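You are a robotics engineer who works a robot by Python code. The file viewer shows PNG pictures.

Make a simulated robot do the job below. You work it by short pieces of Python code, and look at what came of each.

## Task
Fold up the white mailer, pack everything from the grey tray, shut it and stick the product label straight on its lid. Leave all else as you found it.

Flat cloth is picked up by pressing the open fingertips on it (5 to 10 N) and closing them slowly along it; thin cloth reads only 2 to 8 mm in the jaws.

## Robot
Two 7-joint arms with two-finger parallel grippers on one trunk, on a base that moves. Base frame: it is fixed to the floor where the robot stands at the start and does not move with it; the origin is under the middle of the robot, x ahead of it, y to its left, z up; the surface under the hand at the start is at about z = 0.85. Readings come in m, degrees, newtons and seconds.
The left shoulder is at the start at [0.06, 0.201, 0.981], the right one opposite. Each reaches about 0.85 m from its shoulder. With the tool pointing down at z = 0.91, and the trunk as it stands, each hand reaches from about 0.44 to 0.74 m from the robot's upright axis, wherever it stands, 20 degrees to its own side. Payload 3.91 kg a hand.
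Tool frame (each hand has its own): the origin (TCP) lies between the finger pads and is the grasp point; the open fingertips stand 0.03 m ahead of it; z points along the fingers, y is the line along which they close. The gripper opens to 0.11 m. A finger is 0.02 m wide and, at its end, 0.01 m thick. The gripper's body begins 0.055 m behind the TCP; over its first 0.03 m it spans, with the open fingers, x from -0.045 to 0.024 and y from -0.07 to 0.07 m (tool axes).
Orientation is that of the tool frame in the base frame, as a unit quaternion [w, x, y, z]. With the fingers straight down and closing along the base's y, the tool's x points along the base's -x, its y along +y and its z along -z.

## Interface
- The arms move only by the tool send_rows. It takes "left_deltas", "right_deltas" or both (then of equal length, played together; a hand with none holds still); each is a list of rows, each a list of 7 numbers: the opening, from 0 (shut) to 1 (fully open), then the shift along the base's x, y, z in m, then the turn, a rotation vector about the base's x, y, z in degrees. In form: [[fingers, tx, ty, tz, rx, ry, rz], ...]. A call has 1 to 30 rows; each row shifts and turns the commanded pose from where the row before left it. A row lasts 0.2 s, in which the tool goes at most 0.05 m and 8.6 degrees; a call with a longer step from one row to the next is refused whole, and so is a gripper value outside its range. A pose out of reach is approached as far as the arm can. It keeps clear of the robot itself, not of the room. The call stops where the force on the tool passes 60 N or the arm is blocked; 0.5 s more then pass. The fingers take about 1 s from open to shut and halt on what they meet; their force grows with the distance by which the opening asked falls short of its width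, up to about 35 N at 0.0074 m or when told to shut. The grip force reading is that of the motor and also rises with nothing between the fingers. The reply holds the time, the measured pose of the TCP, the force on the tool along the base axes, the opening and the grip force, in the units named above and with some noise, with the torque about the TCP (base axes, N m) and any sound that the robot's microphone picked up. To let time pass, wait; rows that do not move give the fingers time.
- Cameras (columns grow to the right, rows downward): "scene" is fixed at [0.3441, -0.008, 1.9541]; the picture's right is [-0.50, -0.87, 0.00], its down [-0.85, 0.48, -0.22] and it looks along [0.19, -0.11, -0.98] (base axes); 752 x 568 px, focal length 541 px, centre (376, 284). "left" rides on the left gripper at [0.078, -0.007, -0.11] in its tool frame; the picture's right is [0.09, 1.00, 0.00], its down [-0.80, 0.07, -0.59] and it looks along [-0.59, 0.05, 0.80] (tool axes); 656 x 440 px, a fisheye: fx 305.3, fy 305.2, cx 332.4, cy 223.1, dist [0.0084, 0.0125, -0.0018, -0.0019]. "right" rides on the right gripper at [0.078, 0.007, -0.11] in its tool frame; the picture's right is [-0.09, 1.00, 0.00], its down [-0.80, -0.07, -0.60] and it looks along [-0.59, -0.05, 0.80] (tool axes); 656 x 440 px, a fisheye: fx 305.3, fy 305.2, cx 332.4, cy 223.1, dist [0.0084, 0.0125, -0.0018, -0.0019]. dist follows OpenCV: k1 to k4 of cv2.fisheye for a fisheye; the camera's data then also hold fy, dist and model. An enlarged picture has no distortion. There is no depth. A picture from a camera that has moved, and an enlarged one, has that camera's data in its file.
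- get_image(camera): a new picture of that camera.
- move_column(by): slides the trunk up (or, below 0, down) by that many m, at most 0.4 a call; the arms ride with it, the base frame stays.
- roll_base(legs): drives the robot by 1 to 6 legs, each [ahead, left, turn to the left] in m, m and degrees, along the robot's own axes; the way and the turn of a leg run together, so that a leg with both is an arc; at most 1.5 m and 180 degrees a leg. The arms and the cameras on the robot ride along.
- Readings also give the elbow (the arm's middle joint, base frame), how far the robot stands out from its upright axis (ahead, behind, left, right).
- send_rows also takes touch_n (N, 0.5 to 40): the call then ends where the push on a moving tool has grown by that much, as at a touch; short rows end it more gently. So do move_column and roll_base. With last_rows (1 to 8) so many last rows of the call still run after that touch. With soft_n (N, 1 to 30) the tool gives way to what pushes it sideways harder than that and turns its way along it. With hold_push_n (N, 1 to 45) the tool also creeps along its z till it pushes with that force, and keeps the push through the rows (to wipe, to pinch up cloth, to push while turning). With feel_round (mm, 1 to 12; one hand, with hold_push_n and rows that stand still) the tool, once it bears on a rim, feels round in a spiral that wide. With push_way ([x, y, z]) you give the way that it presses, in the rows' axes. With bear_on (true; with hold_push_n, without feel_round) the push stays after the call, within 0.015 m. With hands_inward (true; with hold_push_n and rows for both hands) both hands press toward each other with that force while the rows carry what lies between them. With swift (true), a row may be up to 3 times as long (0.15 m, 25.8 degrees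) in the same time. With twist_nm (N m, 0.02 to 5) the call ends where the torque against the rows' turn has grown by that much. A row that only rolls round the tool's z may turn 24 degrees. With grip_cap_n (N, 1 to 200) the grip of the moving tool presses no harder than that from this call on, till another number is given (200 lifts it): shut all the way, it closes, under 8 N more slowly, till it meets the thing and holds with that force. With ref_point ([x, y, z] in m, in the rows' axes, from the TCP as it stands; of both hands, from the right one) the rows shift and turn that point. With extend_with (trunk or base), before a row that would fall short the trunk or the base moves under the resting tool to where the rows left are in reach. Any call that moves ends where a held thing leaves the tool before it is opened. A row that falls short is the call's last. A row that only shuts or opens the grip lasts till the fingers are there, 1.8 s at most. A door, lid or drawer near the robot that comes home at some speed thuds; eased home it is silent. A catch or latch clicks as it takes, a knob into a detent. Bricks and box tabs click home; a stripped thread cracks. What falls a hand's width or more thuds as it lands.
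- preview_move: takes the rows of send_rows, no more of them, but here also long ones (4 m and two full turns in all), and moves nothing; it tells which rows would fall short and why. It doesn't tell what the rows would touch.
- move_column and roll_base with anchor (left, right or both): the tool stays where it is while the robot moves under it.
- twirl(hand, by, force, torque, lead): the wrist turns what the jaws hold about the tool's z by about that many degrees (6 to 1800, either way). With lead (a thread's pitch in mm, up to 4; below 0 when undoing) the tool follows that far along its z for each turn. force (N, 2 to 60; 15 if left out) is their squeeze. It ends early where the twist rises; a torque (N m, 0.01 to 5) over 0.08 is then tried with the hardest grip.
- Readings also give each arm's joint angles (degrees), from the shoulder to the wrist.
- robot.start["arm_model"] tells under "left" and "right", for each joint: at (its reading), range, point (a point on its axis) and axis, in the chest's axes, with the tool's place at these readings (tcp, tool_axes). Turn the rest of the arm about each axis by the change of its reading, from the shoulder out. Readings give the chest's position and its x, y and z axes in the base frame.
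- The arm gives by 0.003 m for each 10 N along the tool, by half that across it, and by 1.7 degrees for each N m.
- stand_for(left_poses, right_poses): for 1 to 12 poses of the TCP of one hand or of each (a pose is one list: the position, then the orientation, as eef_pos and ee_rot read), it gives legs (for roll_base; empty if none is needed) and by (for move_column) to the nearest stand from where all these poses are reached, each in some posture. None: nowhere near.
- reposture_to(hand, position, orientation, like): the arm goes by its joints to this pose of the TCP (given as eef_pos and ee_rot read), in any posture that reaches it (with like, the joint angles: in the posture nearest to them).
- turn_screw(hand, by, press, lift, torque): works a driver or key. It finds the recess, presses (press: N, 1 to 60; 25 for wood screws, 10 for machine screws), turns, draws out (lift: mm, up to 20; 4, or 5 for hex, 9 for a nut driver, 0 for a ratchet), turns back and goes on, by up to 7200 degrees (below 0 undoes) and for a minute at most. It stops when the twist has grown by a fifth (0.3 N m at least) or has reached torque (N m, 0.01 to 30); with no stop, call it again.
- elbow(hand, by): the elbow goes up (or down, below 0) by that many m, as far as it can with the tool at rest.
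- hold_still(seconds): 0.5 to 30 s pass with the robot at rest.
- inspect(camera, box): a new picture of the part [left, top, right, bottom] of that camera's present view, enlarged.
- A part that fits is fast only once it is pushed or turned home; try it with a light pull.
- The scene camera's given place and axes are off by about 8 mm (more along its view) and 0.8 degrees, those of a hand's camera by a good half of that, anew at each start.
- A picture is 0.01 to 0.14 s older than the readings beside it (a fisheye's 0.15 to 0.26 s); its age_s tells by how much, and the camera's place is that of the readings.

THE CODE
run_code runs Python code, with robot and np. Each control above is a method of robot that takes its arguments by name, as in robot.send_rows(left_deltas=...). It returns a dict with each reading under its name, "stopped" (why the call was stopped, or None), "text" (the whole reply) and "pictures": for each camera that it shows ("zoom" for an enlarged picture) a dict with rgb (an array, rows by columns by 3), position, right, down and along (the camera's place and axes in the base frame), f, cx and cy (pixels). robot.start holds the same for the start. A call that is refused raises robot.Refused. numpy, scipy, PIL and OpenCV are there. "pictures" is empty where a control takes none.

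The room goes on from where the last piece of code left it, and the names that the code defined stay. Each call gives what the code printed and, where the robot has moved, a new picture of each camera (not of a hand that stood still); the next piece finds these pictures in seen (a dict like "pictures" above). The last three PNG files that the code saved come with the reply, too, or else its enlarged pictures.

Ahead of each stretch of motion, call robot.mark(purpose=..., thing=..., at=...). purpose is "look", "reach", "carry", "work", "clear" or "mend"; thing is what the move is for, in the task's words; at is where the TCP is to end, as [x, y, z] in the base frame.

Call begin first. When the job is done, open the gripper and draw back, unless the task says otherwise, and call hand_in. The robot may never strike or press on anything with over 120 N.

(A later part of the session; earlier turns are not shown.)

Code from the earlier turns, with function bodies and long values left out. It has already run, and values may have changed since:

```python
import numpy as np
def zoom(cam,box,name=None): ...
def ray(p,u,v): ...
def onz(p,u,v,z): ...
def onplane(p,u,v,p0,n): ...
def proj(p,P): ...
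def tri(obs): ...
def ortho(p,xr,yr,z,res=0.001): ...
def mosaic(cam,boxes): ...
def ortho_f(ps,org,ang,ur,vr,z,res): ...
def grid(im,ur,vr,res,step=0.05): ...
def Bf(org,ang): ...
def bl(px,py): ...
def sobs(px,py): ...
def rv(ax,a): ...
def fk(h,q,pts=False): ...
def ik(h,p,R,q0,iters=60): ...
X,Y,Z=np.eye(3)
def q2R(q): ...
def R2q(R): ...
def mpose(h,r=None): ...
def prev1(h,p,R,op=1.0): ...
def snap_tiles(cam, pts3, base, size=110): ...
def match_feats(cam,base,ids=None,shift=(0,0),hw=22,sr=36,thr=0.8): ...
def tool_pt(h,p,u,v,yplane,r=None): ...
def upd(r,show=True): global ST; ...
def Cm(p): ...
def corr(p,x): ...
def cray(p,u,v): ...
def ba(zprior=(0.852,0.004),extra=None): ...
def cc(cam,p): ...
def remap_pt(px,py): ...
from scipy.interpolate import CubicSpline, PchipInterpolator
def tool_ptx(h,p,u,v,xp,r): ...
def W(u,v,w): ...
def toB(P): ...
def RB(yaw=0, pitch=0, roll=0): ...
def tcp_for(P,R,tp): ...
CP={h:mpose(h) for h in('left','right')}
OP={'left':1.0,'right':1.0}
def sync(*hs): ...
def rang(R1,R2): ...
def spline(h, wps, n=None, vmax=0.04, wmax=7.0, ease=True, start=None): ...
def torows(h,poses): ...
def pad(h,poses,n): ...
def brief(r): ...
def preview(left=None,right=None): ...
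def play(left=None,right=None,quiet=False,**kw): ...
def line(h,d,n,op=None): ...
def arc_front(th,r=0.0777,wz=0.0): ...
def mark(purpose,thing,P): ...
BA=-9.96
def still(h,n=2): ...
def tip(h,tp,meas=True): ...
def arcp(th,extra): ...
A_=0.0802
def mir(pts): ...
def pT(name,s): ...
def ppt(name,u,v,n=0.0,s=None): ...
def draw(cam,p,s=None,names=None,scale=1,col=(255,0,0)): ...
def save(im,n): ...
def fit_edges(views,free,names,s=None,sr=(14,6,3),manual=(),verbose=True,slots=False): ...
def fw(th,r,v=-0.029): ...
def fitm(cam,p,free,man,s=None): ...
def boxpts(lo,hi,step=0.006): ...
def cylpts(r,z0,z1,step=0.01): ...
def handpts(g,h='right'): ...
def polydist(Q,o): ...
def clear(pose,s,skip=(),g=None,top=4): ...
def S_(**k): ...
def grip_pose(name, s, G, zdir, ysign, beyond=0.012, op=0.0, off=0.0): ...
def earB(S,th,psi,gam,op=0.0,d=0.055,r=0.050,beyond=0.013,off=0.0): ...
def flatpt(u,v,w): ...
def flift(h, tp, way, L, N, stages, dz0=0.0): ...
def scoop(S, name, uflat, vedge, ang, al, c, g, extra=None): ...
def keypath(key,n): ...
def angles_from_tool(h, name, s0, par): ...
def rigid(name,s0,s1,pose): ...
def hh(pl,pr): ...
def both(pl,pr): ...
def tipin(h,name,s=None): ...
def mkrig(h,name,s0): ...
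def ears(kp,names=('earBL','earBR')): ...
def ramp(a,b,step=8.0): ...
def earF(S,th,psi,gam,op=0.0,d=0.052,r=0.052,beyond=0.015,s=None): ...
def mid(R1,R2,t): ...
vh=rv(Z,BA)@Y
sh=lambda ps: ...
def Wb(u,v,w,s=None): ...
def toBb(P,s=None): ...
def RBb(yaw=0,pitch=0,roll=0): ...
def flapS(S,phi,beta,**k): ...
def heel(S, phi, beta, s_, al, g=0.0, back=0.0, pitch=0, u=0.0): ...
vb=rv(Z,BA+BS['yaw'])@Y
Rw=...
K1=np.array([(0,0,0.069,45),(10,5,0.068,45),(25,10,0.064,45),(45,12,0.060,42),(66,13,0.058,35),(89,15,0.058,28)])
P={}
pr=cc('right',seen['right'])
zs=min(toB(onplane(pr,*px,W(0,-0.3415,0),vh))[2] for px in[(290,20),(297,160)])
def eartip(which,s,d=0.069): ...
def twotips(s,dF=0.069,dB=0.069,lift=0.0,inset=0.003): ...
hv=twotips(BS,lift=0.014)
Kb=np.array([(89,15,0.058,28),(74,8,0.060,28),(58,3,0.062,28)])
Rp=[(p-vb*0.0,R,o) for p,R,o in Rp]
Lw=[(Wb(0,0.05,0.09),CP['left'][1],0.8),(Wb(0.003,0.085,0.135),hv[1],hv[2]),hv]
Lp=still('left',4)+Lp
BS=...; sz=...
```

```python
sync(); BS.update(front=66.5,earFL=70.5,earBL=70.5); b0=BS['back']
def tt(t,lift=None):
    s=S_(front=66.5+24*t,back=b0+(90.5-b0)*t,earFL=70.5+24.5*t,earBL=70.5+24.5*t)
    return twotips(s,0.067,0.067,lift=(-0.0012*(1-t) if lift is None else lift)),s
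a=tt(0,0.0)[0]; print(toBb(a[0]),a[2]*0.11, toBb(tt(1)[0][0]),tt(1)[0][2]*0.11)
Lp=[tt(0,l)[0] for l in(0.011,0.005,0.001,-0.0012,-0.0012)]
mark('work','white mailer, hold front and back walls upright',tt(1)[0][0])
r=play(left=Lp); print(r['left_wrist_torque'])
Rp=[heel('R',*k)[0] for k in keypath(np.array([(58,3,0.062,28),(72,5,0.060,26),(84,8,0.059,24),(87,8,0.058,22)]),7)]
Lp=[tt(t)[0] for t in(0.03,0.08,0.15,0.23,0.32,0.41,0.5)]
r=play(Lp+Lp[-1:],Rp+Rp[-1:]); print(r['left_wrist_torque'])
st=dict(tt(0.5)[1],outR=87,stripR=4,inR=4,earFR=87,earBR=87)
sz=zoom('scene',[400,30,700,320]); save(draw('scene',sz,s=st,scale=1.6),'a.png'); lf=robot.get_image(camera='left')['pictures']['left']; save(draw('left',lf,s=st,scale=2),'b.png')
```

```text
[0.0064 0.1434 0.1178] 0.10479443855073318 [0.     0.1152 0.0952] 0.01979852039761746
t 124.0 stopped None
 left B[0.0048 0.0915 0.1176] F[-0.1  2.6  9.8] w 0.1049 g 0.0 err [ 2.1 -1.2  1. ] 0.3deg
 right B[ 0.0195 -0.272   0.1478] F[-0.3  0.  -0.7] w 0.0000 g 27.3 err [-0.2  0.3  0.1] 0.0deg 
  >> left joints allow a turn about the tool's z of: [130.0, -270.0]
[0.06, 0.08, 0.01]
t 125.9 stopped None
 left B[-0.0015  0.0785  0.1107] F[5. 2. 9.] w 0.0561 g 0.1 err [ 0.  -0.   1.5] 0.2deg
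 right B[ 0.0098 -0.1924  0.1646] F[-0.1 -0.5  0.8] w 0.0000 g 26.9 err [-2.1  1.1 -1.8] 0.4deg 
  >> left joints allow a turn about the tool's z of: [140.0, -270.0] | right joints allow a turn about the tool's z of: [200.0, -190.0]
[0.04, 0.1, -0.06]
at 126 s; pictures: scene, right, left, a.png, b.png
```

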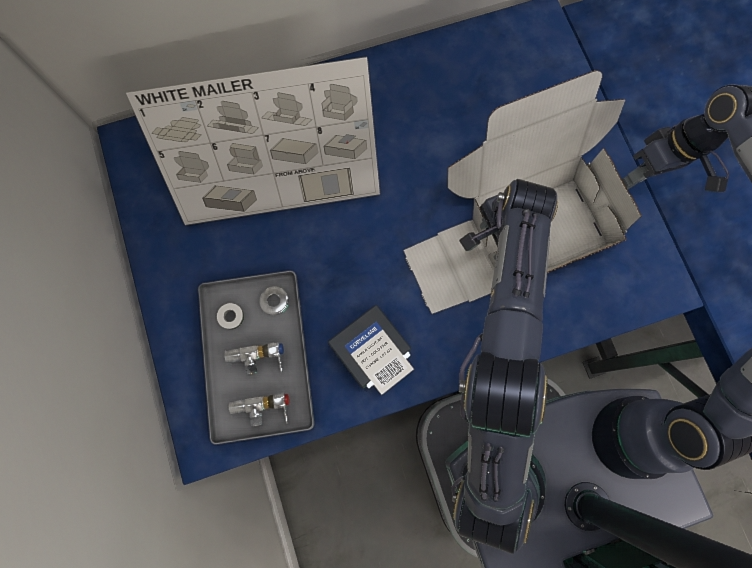

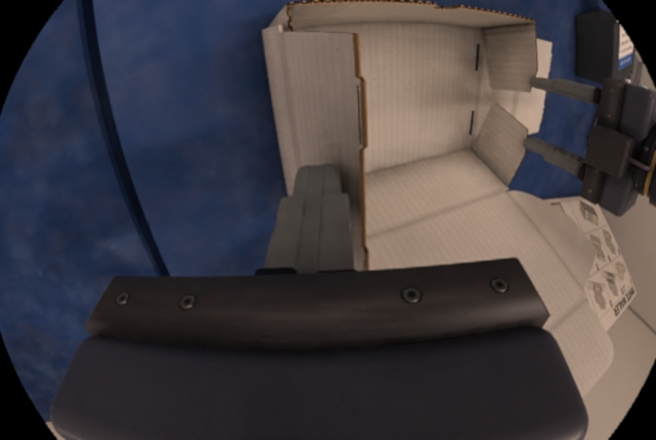

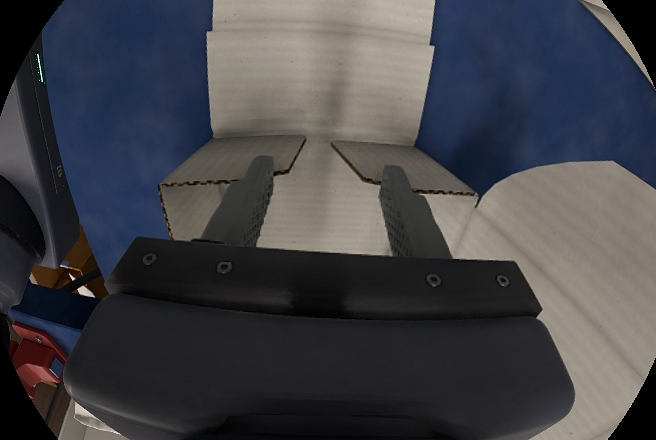

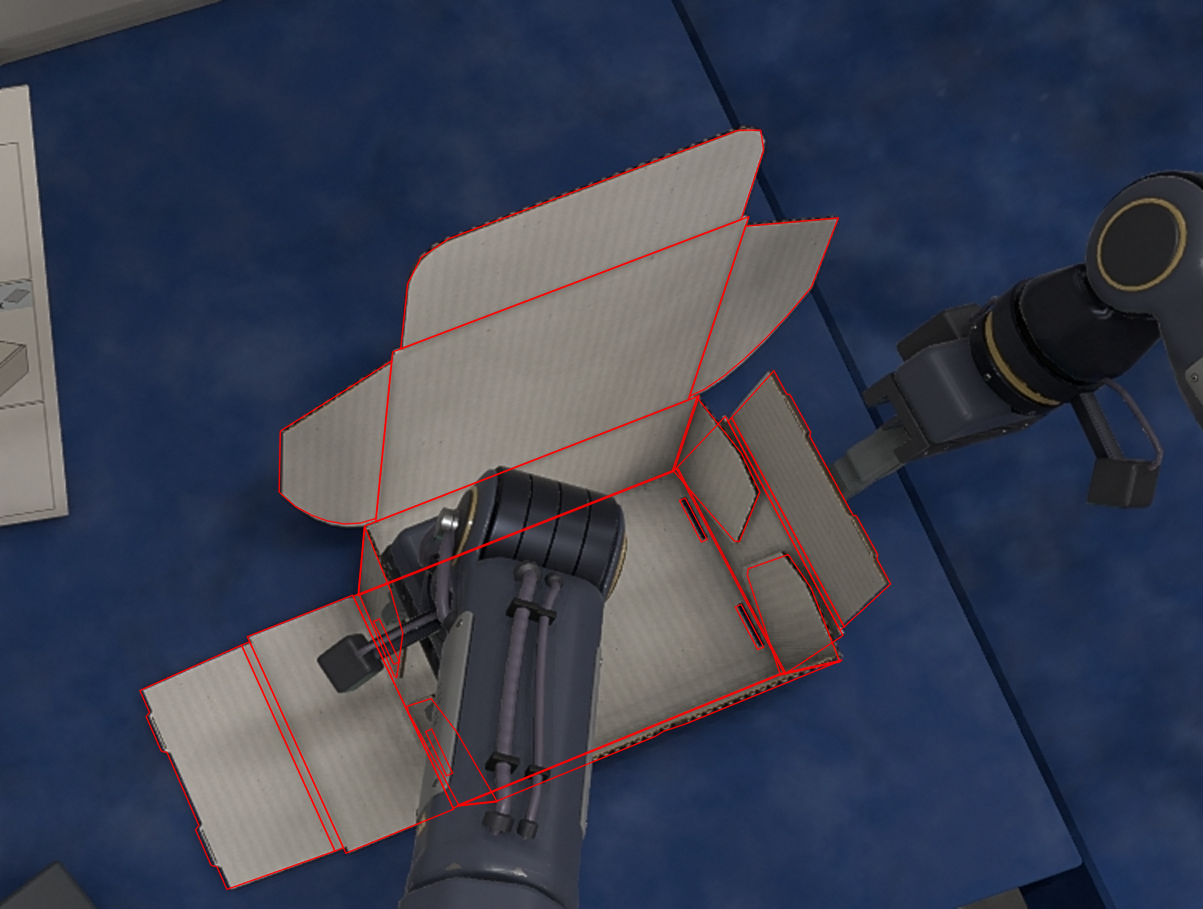

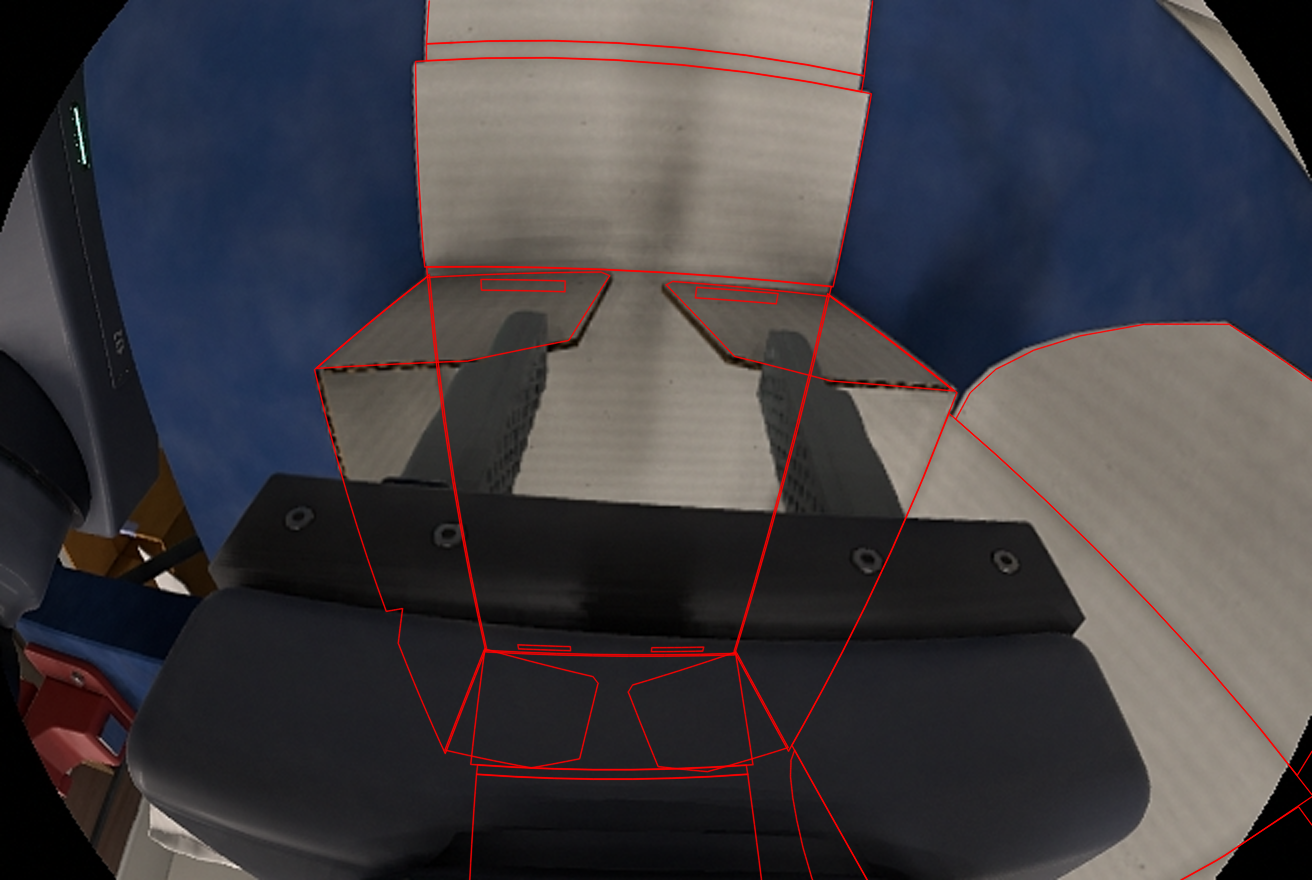

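```python
Lp=[tt(t)[0] for t in(0.57,0.66,0.75,0.83,0.90,0.94,0.94)]
mark('work','white mailer, hold front and back walls upright',Lp[-1][0])
r=play(left=Lp); print(r['left_wrist_torque'])
BS.update({k:tt(0.94)[1][k] for k in('front','back','earFL','earBL')},outR=88,stripR=4,inR=4,earFR=88,earBR=88)
sz=zoom('scene',[420,80,680,310])
BS=fit_edges([('scene',sz)],['u','v','yaw','back'],['inL','outL','tuck','wingL','wingR'],sr=(12,5,2))
save(draw('scene',sz,scale=1.6),'a.png'); save(draw('left',robot.get_image(camera='left')['pictures']['left'],scale=2),'b.png'); save(draw('right',robot.get_image(camera='right')['pictures']['right'],scale=2),'c.png')
TIPP=np.array([(0.0007,0.0295),(0.0015,0.03),(0.0055,0.03),(0.008,0.028),(0.0095,0.024)])
def over(S,phi,beta,s_,al,gap_out=0.003,g=None,press=0.0,u=0.0):
    # inner fingertip on the inner wall's outer face; the outer pad stands gap_out off the outer wall unless g is given
    sg=1 if S=='L' else -1; st=flapS(S,phi,beta); R=RBb(roll=-sg*al); Rk,t=pT('in'+S,st)
    Q=np.array([R@np.array([0,-sg*y,z]) for y,z in TIPP]); n=Rk[:,2]; c=R@np.array([0,-sg*0.004,0.027])
    base=ppt('in'+S,u,sg*(0.2094+s_),-0.0015+press,st); O=base-c; O=O-n*((Q+O-base)@n).max()   # O: point of the pad plane level with the TCP
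    if g is None:
        Ro,to=pT('out'+S,st); no=Ro[:,2]; e=O+R[:,2]*0.03; y=-sg*R[:,1]
        g=((e-to)@no+0.0015+gap_out)/(y@no)
    return (O+sg*R[:,1]*g/2,R,max(0.0,g/0.11)),st
KO=[(89,12,0.057,21,0,0.0),(90,25,0.054,19,0,0.008),(90,45,0.052,15,0,0.03),(90,70,0.053,8,0,0.06),(90,90,0.055,3,0.010,None),(90,110,0.056,0,0.005,None),(90,130,0.057,0,0.003,None),(90,150,0.058,0,0.002,None),(90,165,0.059,0,0.001,None),(90,180,0.060,0,0,None)]
print('now',toBb(mpose('right')[0]))
for k in KO:
    x,st=over('R',*k); print(k[1],toBb(x[0]),round(x[2]*0.11,4),clear(x,st,top=4),hh((*mpose('left'),OP['left']),x))
```

```text
t 128.4 stopped None
 left B[-0.0032  0.0635  0.0996] F[-0.4  1.1 15.2] w 0.0215 g 0.1 err [-0.6 -2.4  2.5] 0.4deg
 right B[ 0.0099 -0.1923  0.1645] F[ 0.  -1.4  0. ] w 0.0000 g 27.9 err [-2.   1.2 -1.9] 0.4deg 
  >> left joints allow a turn about the tool's z of: [140.0, -270.0]
[-0.01, -0.02, 0.01]
fit n 199 med 0.27 {'u': 0.0039, 'v': -0.0528, 'yaw': 3.3543, 'back': 86.4886}
now [-0.0022 -0.1396  0.1645]
12 [ 0.     -0.1332  0.1674] 0.0 fp-inR -1 fm-inR 6 body-wingR 44 fm-stripR 48 165
25 [-0.     -0.1213  0.1606] 0.008 fp-inR -1 fm-inR 10 fm-stripR 40 body-wingR 43 154
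45 [-0.     -0.1142  0.1476] 0.03 fp-inR -1 fm-inR 18 fm-stripR 26 fm-outR 31 143
70 [ 0.     -0.1102  0.1302] 0.06 fp-inR -1 fm-inR 17 fm-stripR 17 fm-outR 18 131
90 [ 0.     -0.1041  0.1145] 0.0671 fp-inR -0 fm-stripR 10 fm-outR 10 fm-inR 14 109
110 [ 0.     -0.1001  0.0968] 0.0619 fp-inR -1 fm-outR 5 fm-stripR 5 fm-earBR 6 93
130 [ 0.     -0.1024  0.0778] 0.0533 fp-inR -1 fm-outR 3 fm-stripR 3 fm-earFR 4 97
150 [ 0.     -0.1084  0.0618] 0.0392 fp-inR -1 fm-outR 2 fm-stripR 2 fm-earFR 3 105
165 [ 0.     -0.1145  0.0528] 0.025 fp-inR -1 fm-outR 1 fm-stripR 2 fm-earFR 2 112
180 [-0.     -0.1218  0.0476] 0.0084 fp-inR -1 fp-stripR -0 fm-outR -0 fm-stripR 0 120
at 129 s; pictures: scene, left, a.png, b.png, c.png
```

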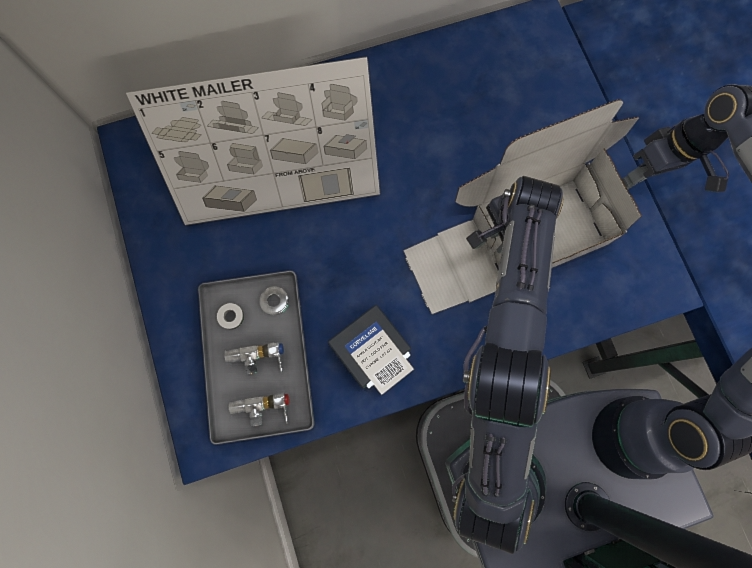

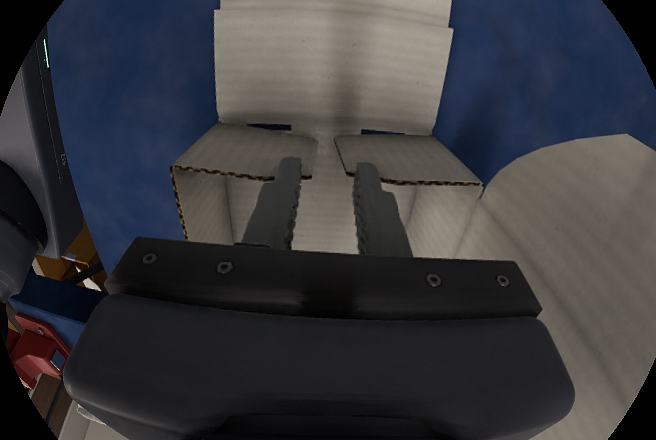

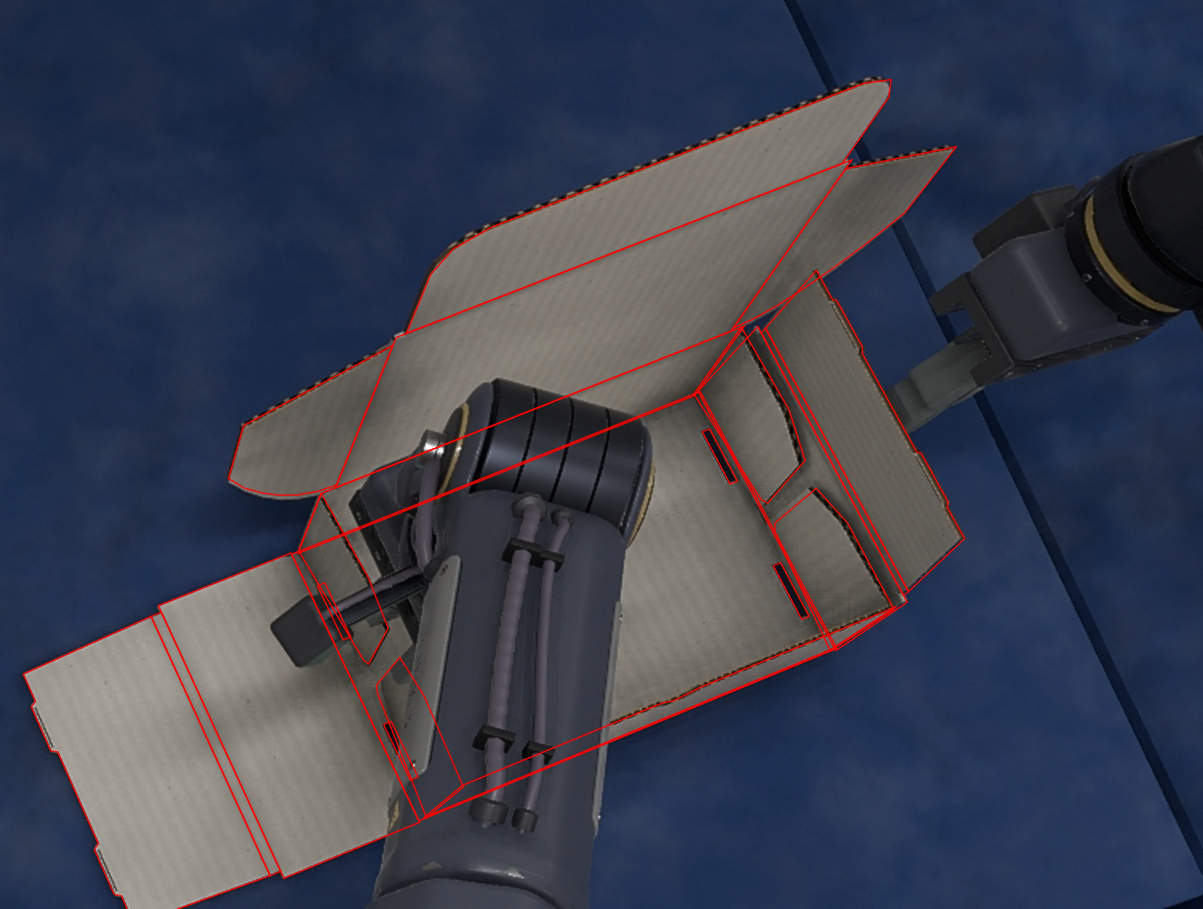

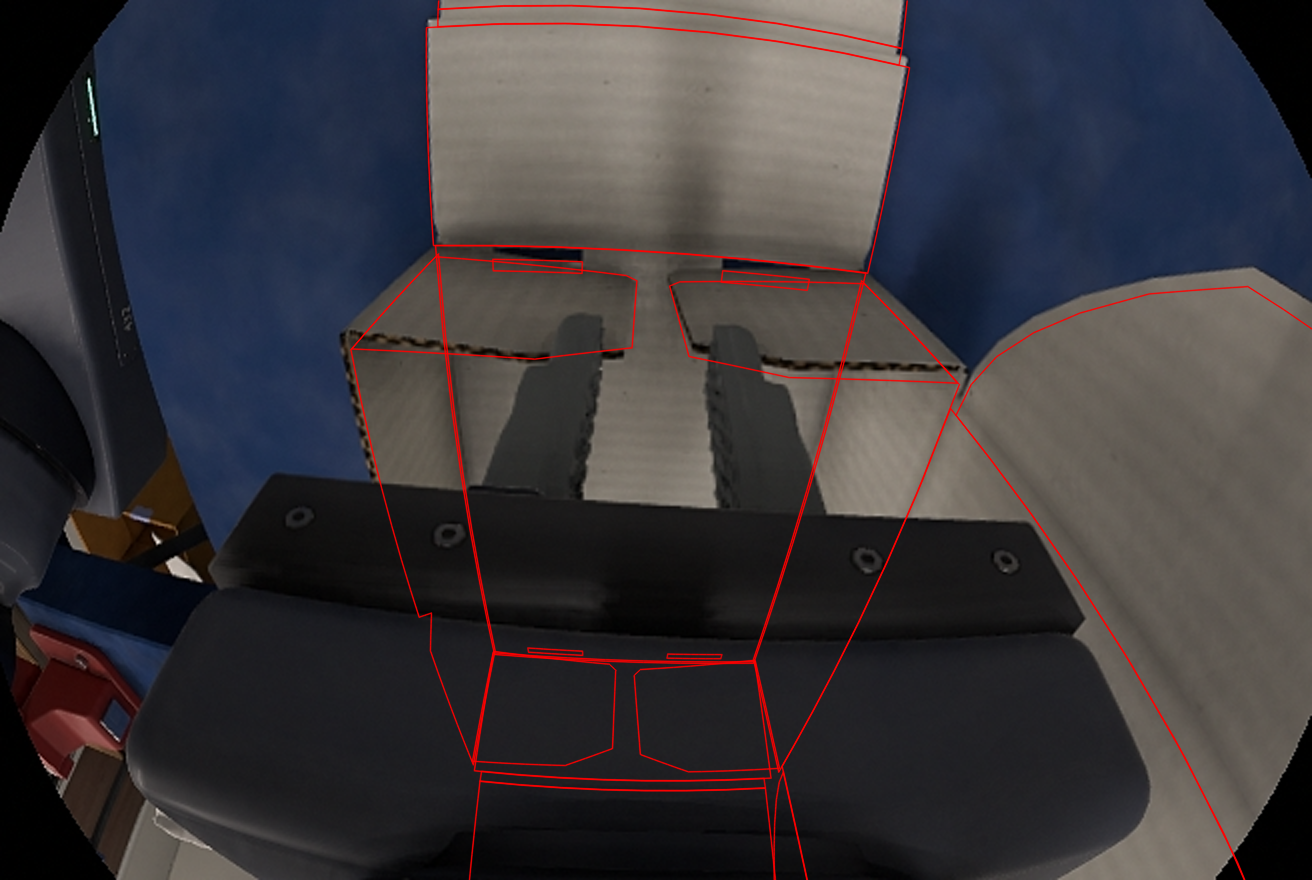

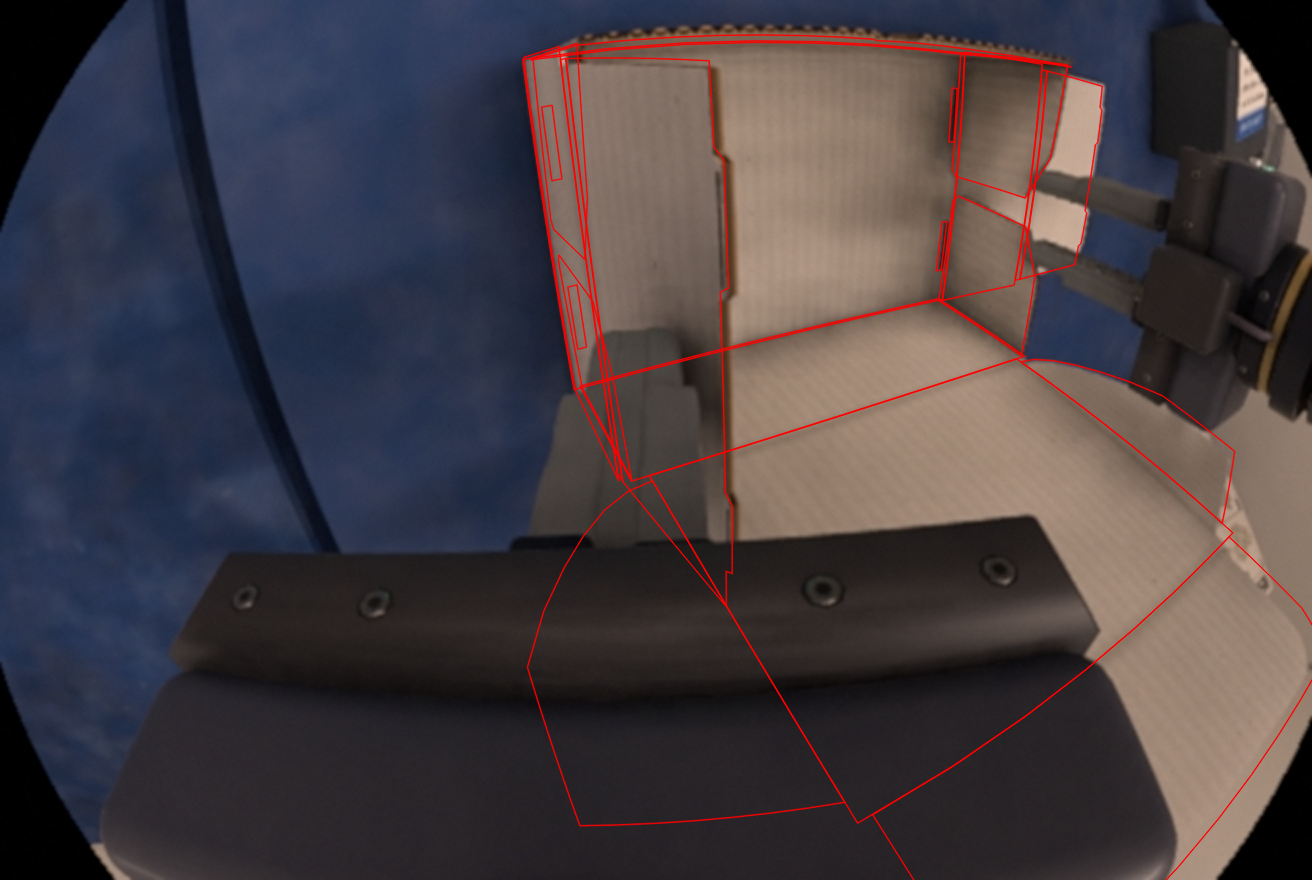

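```python
sync('right')
def overpath(S,KO,betas):
    T=[over(S,*k)[0] for k in KO]; b=[k[1] for k in KO]
    f=PchipInterpolator(b,[(k[0],k[2],k[3],t[2]*0.11) for k,t in zip(KO,T)])
    out=[]
    for x in betas:
        phi,s_,al,g=f(x); out.append(over(S,phi,x,s_,al,g=float(g))[0])
    return out
Rp=overpath('R',KO,[12,20,30,41,52,63,74,84,93,101,107,112])
mark('work','white mailer, fold the right inner wall over',Rp[-1][0])
r=play(right=Rp); print(r['right_wrist_torque'])
st=flapS('R',90,112)
sz=zoom('scene',[520,120,680,280]); save(draw('scene',sz,s=st,scale=1.6),'a.png'); save(draw('right',robot.get_image(camera='right')['pictures']['right'],s=st,scale=2),'c.png')
```

```text
t 131.4 stopped None
 left B[-0.0031  0.0634  0.0996] F[ 0.6 -0.3 12.1] w 0.0218 g 0.1 err [-0.5 -2.5  2.5] 0.5deg
 right B[ 0.0099 -0.1539  0.0971] F[ 0.7 -0.2  2.3] w 0.0614 g 0.3 err [ 0.1 -1.2  2.3] 0.1deg 
  >> right joints allow a turn about the tool's z of: [220.0, -200.0]
[0.07, -0.02, 0.0]
at 131 s; pictures: scene, right, a.png, c.png
```

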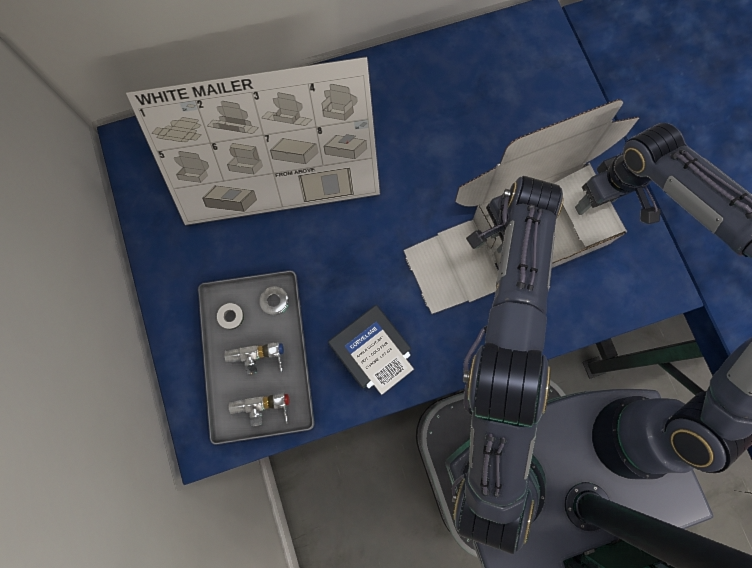

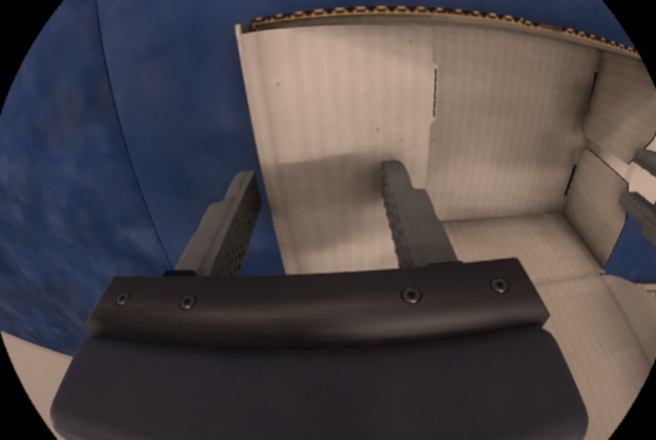

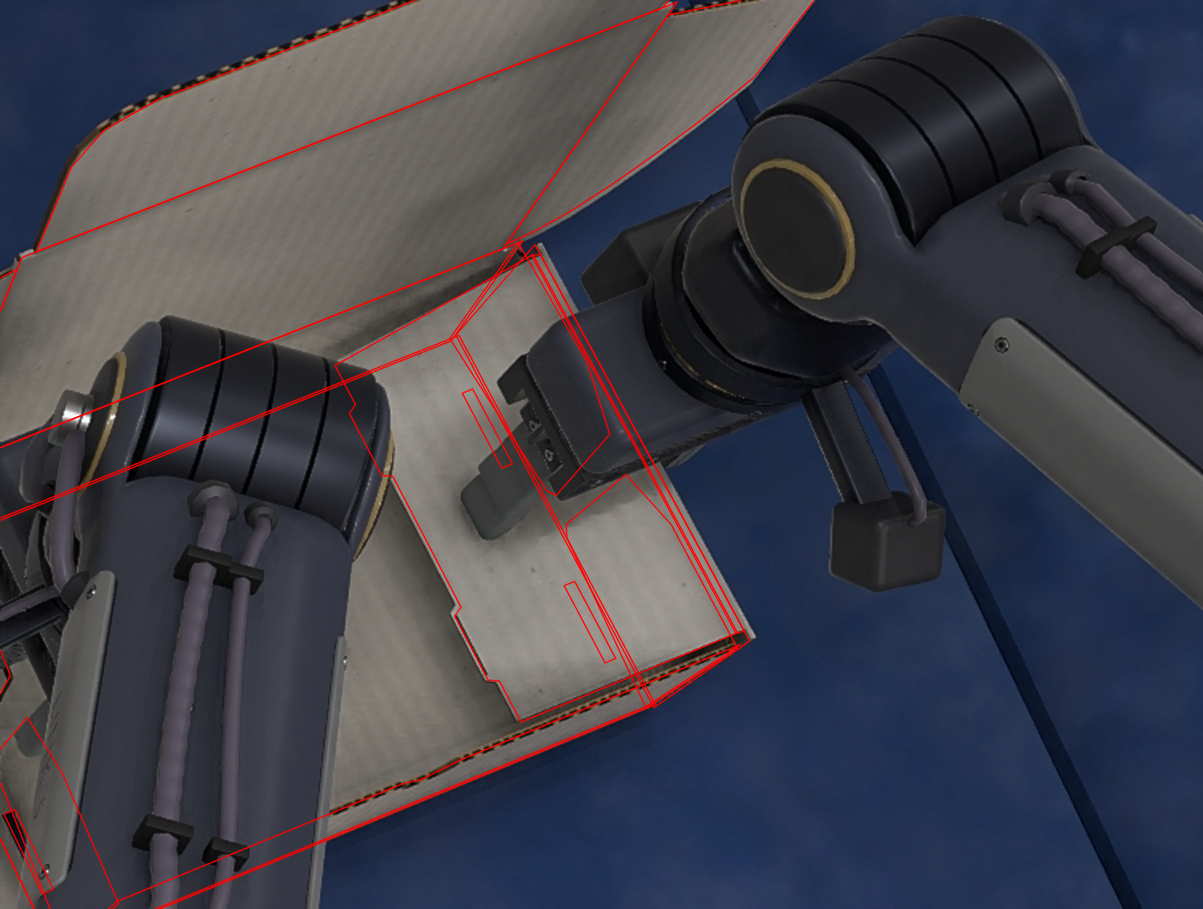

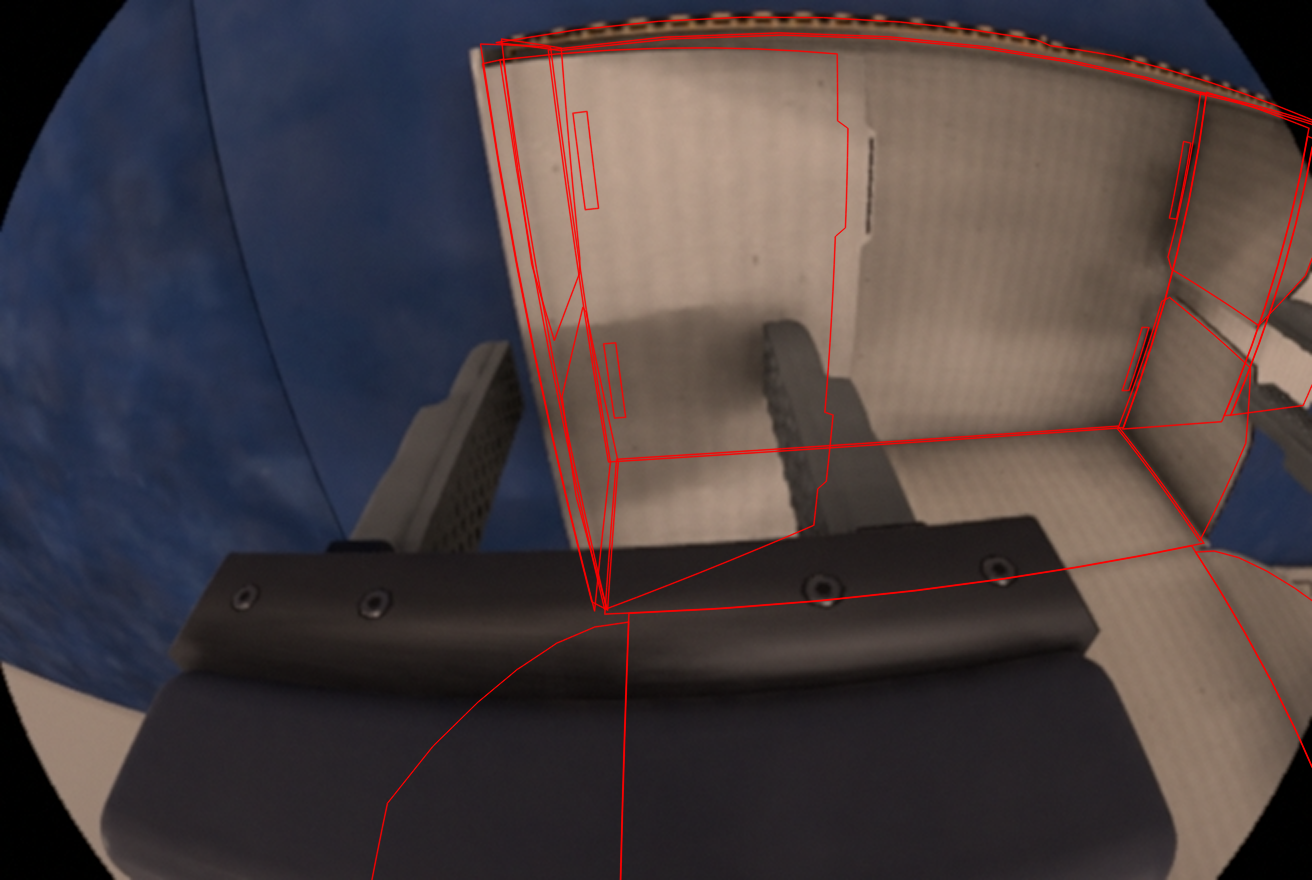

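```python
Rp=overpath('R',KO,[118,126,134,142,149,156,162,167])
Rp=[(p-Z*0.001,R,o) for p,R,o in Rp]
mark('work','white mailer, press the right inner wall home',over('R',*KO[-1])[0][0])
r=play(right=Rp); print(r['right_wrist_torque'])
pa=robot.get_image(camera='right')['pictures']['right']; save(pa['rgb'],'a.png')
if np.linalg.norm(r['right_contact_force'])<20:
    Rp=overpath('R',KO,[171,175,178,180]); Rp=[(p-Z*0.002,R,o) for p,R,o in Rp]
    Rp+=[(Rp[-1][0],Rp[-1][1],0.04),(Rp[-1][0],Rp[-1][1],0.0)]
    r=play(right=Rp); print(r['right_wrist_torque'])
    sz=zoom('scene',[520,120,680,280],'b.png')
```

```text
t 133.4 stopped None
 left B[-0.0025  0.0647  0.1004] F[ 1.5 -1.5 11.5] w 0.0219 g 0.1 err [ 0.1 -1.2  3.3] 0.6deg
 right B[ 0.0112 -0.1649  0.0566] F[-3.9  7.8 11.6] w 0.0247 g 8.7 err [0.5 3.1 5.7] 1.2deg 
  >> right joints allow a turn about the tool's z of: [220.0, -200.0]
[0.37, 0.06, 0.02]
t 134.7 stopped None
 left B[-0.0039  0.0659  0.0994] F[ 2.6 -0.9 11.2] w 0.0221 g 0.2 err [-1.2  0.   2.3] 0.6deg
 right B[ 0.0102 -0.1677  0.056 ] F[-5.6 12.5 24.3] w 0.0191 g 31.3 err [-0.9  6.7 10.4] 2.1deg 
  >> right joints allow a turn about the tool's z of: [220.0, -200.0]
[0.77, 0.05, -0.12]
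at 135 s; pictures: scene, right, a.png, b.png
```

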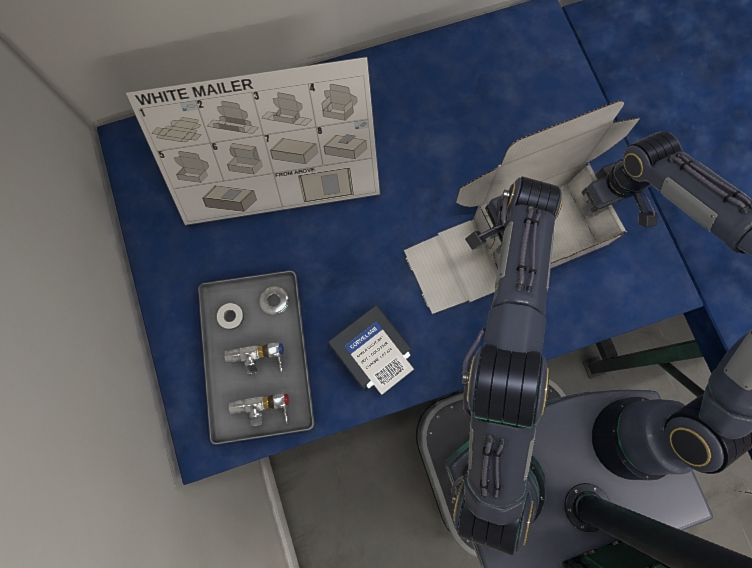

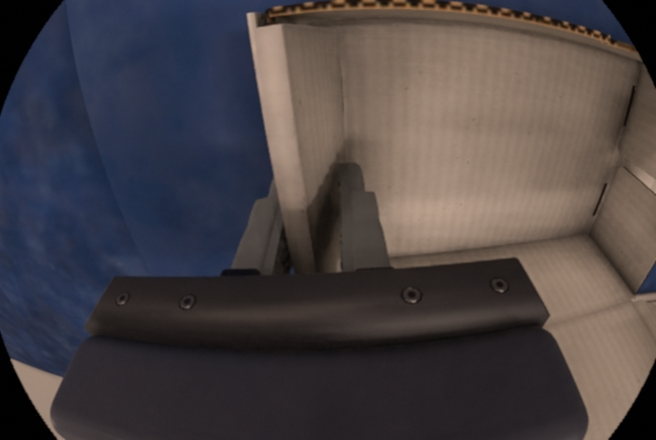

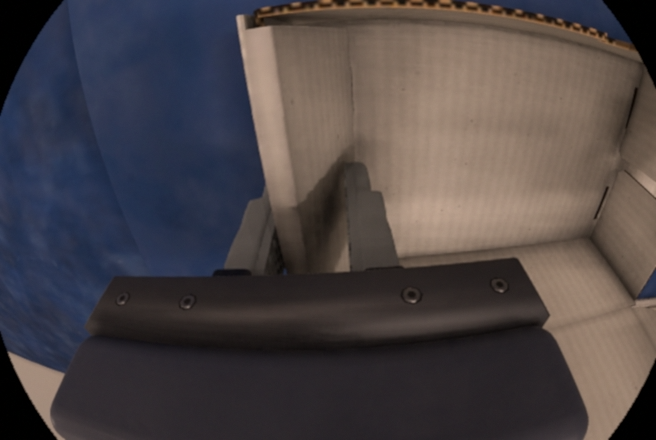

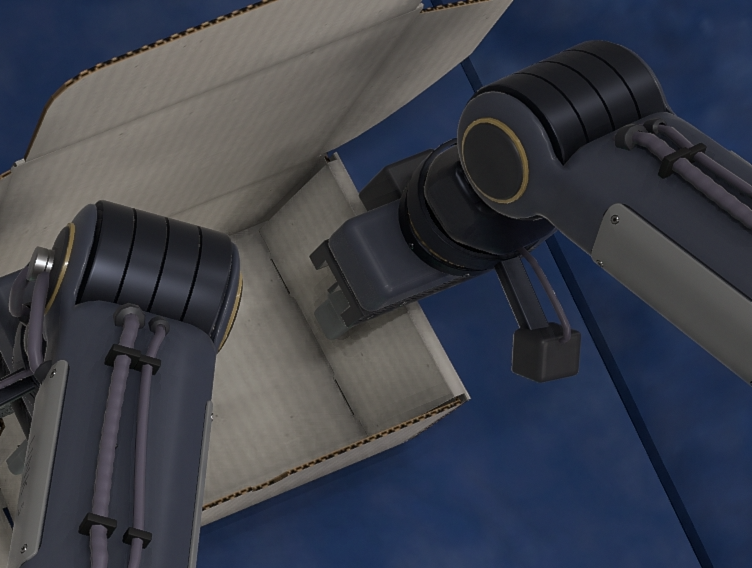

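```python
mark('work','white mailer, press the right inner wall home',CP['right'][0]+Z*0.009)
r=play(right=line('right',(0,0.002,0.009),4)+[(CP['right'][0]+rv(Z,BA)@np.array([0,0.002,0.009]),CP['right'][1],0)]*2); print(r['right_wrist_torque'])
sz=zoom('scene',[520,120,680,280],'b.png'); z2=zoom('right',[230,0,400,190],'c.png')
```

```text
t 136.5 stopped None
 left B[-0.0031  0.063   0.1001] F[ 0.1  0.4 11.1] w 0.0221 g 0.1 err [-0.5 -2.9  3. ] 0.4deg
 right B[ 0.0104 -0.175   0.0574] F[0.7 0.3 1.8] w 0.0087 g 35.1 err [-0.6 -2.6  2.8] 0.3deg 
  >> right joints allow a turn about the tool's z of: [220.0, -190.0]
[-0.02, -0.01, -0.06]
at 137 s; pictures: scene, right, b.png, c.png
```

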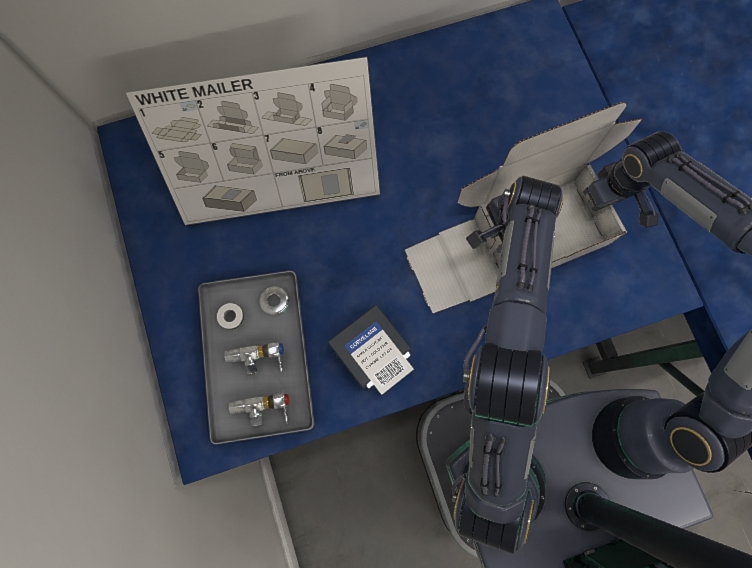

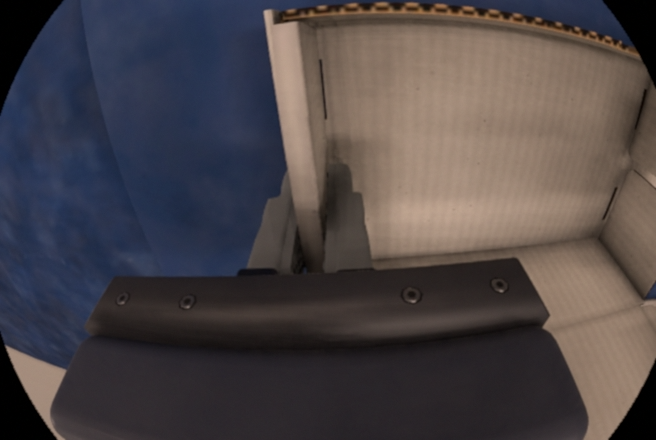

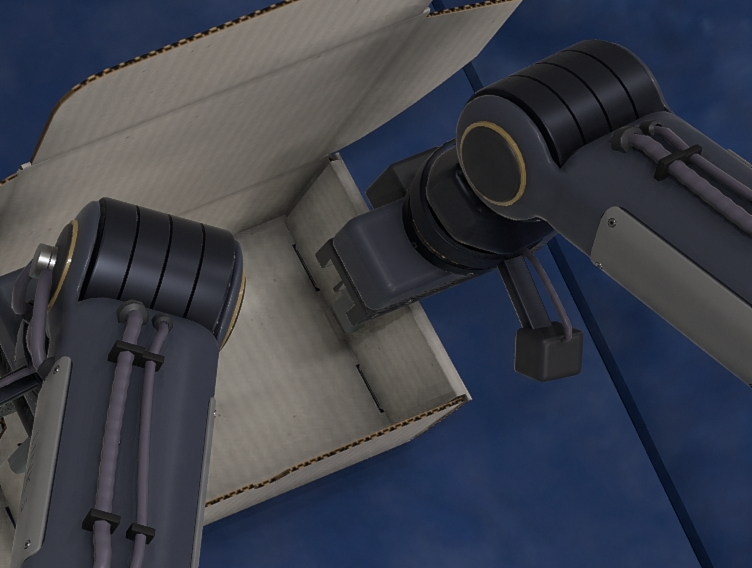

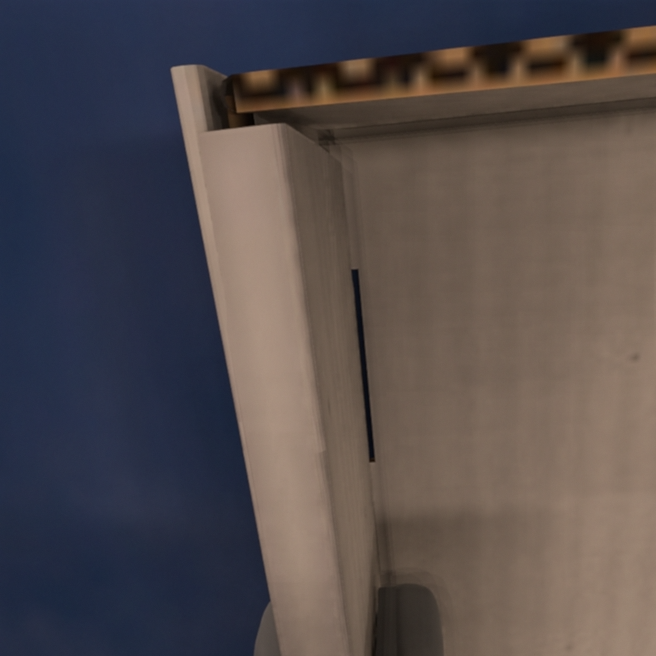

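```python
print(r['text'])
BS.update(outR=90,stripR=90,inR=90,earFR=90,earBR=90)
sz=zoom('scene',[420,80,680,310])
BS=fit_edges([('scene',sz)],['u','v','yaw','back'],['inL','outL','tuck','wingL','wingR'],sr=(12,5,2))
z=zoom('scene',[570,170,650,240]); save(z['rgb'],'a.png'); save(draw('scene',z,scale=1.5),'b.png')
z2=zoom('right',[250,0,360,110]); save(draw('right',z2,scale=1.5),'c.png')
```

```text
t: 136.5
left_eef_pos: [0.5051, -0.3791, 0.9501]
left_ee_rot: [0.011, 0.747, 0.664, 0.01]
left_contact_force: [0.2, 0.4, 11.1]
left_mean force: [0.23, 0.66, 11.37]
left_wrist_torque: [0.0, -0.03, 0.03]
left_gripper_width: 0.0221
left_finger_force: 0.1
left_joint angles: [-32.5, 43.5, -5.4, 75.4, -15.9, 70.1, -51.6]
left_elbow: [0.2883, -0.1712, 1.2526]
right_eef_pos: [0.4773, -0.6159, 0.9074]
right_ee_rot: [-0.001, 0.06, 0.998, 0.0]
right_contact_force: [0.7, 0.2, 1.8]
right_mean force: [0.59, 1.28, 2.19]
right_wrist_torque: [-0.02, -0.01, -0.06]
right_gripper_width: 0.0087
right_finger_force: 35.1
right_joint angles: [-7.6, 34.0, -8.8, 84.0, -17.0, 63.4, 4.3]
right_elbow: [0.1985, -0.6038, 1.2543]
right joints allow a turn about the tool's z of: [220.0, -190.0]
trunk travel left (down, up): [-0.425, 0.165]
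robot x, y, heading: [0.0028, -0.2888, -10.5]
stands out: [0.571, 0.287, 0.297, 0.336]
chest position: [0.0062, -0.2889, 0.9811]
chest axes: [[0.9832, -0.1827, -0.0016], [0.1827, 0.9832, 0.0005], [0.0015, -0.0008, 1.0]]
fit n 207 med 0.45 {'u': 0.0034, 'v': -0.0553, 'yaw': 3.1044, 'back': 87.5465}
at 137 s; pictures: a.png, b.png, c.png
```

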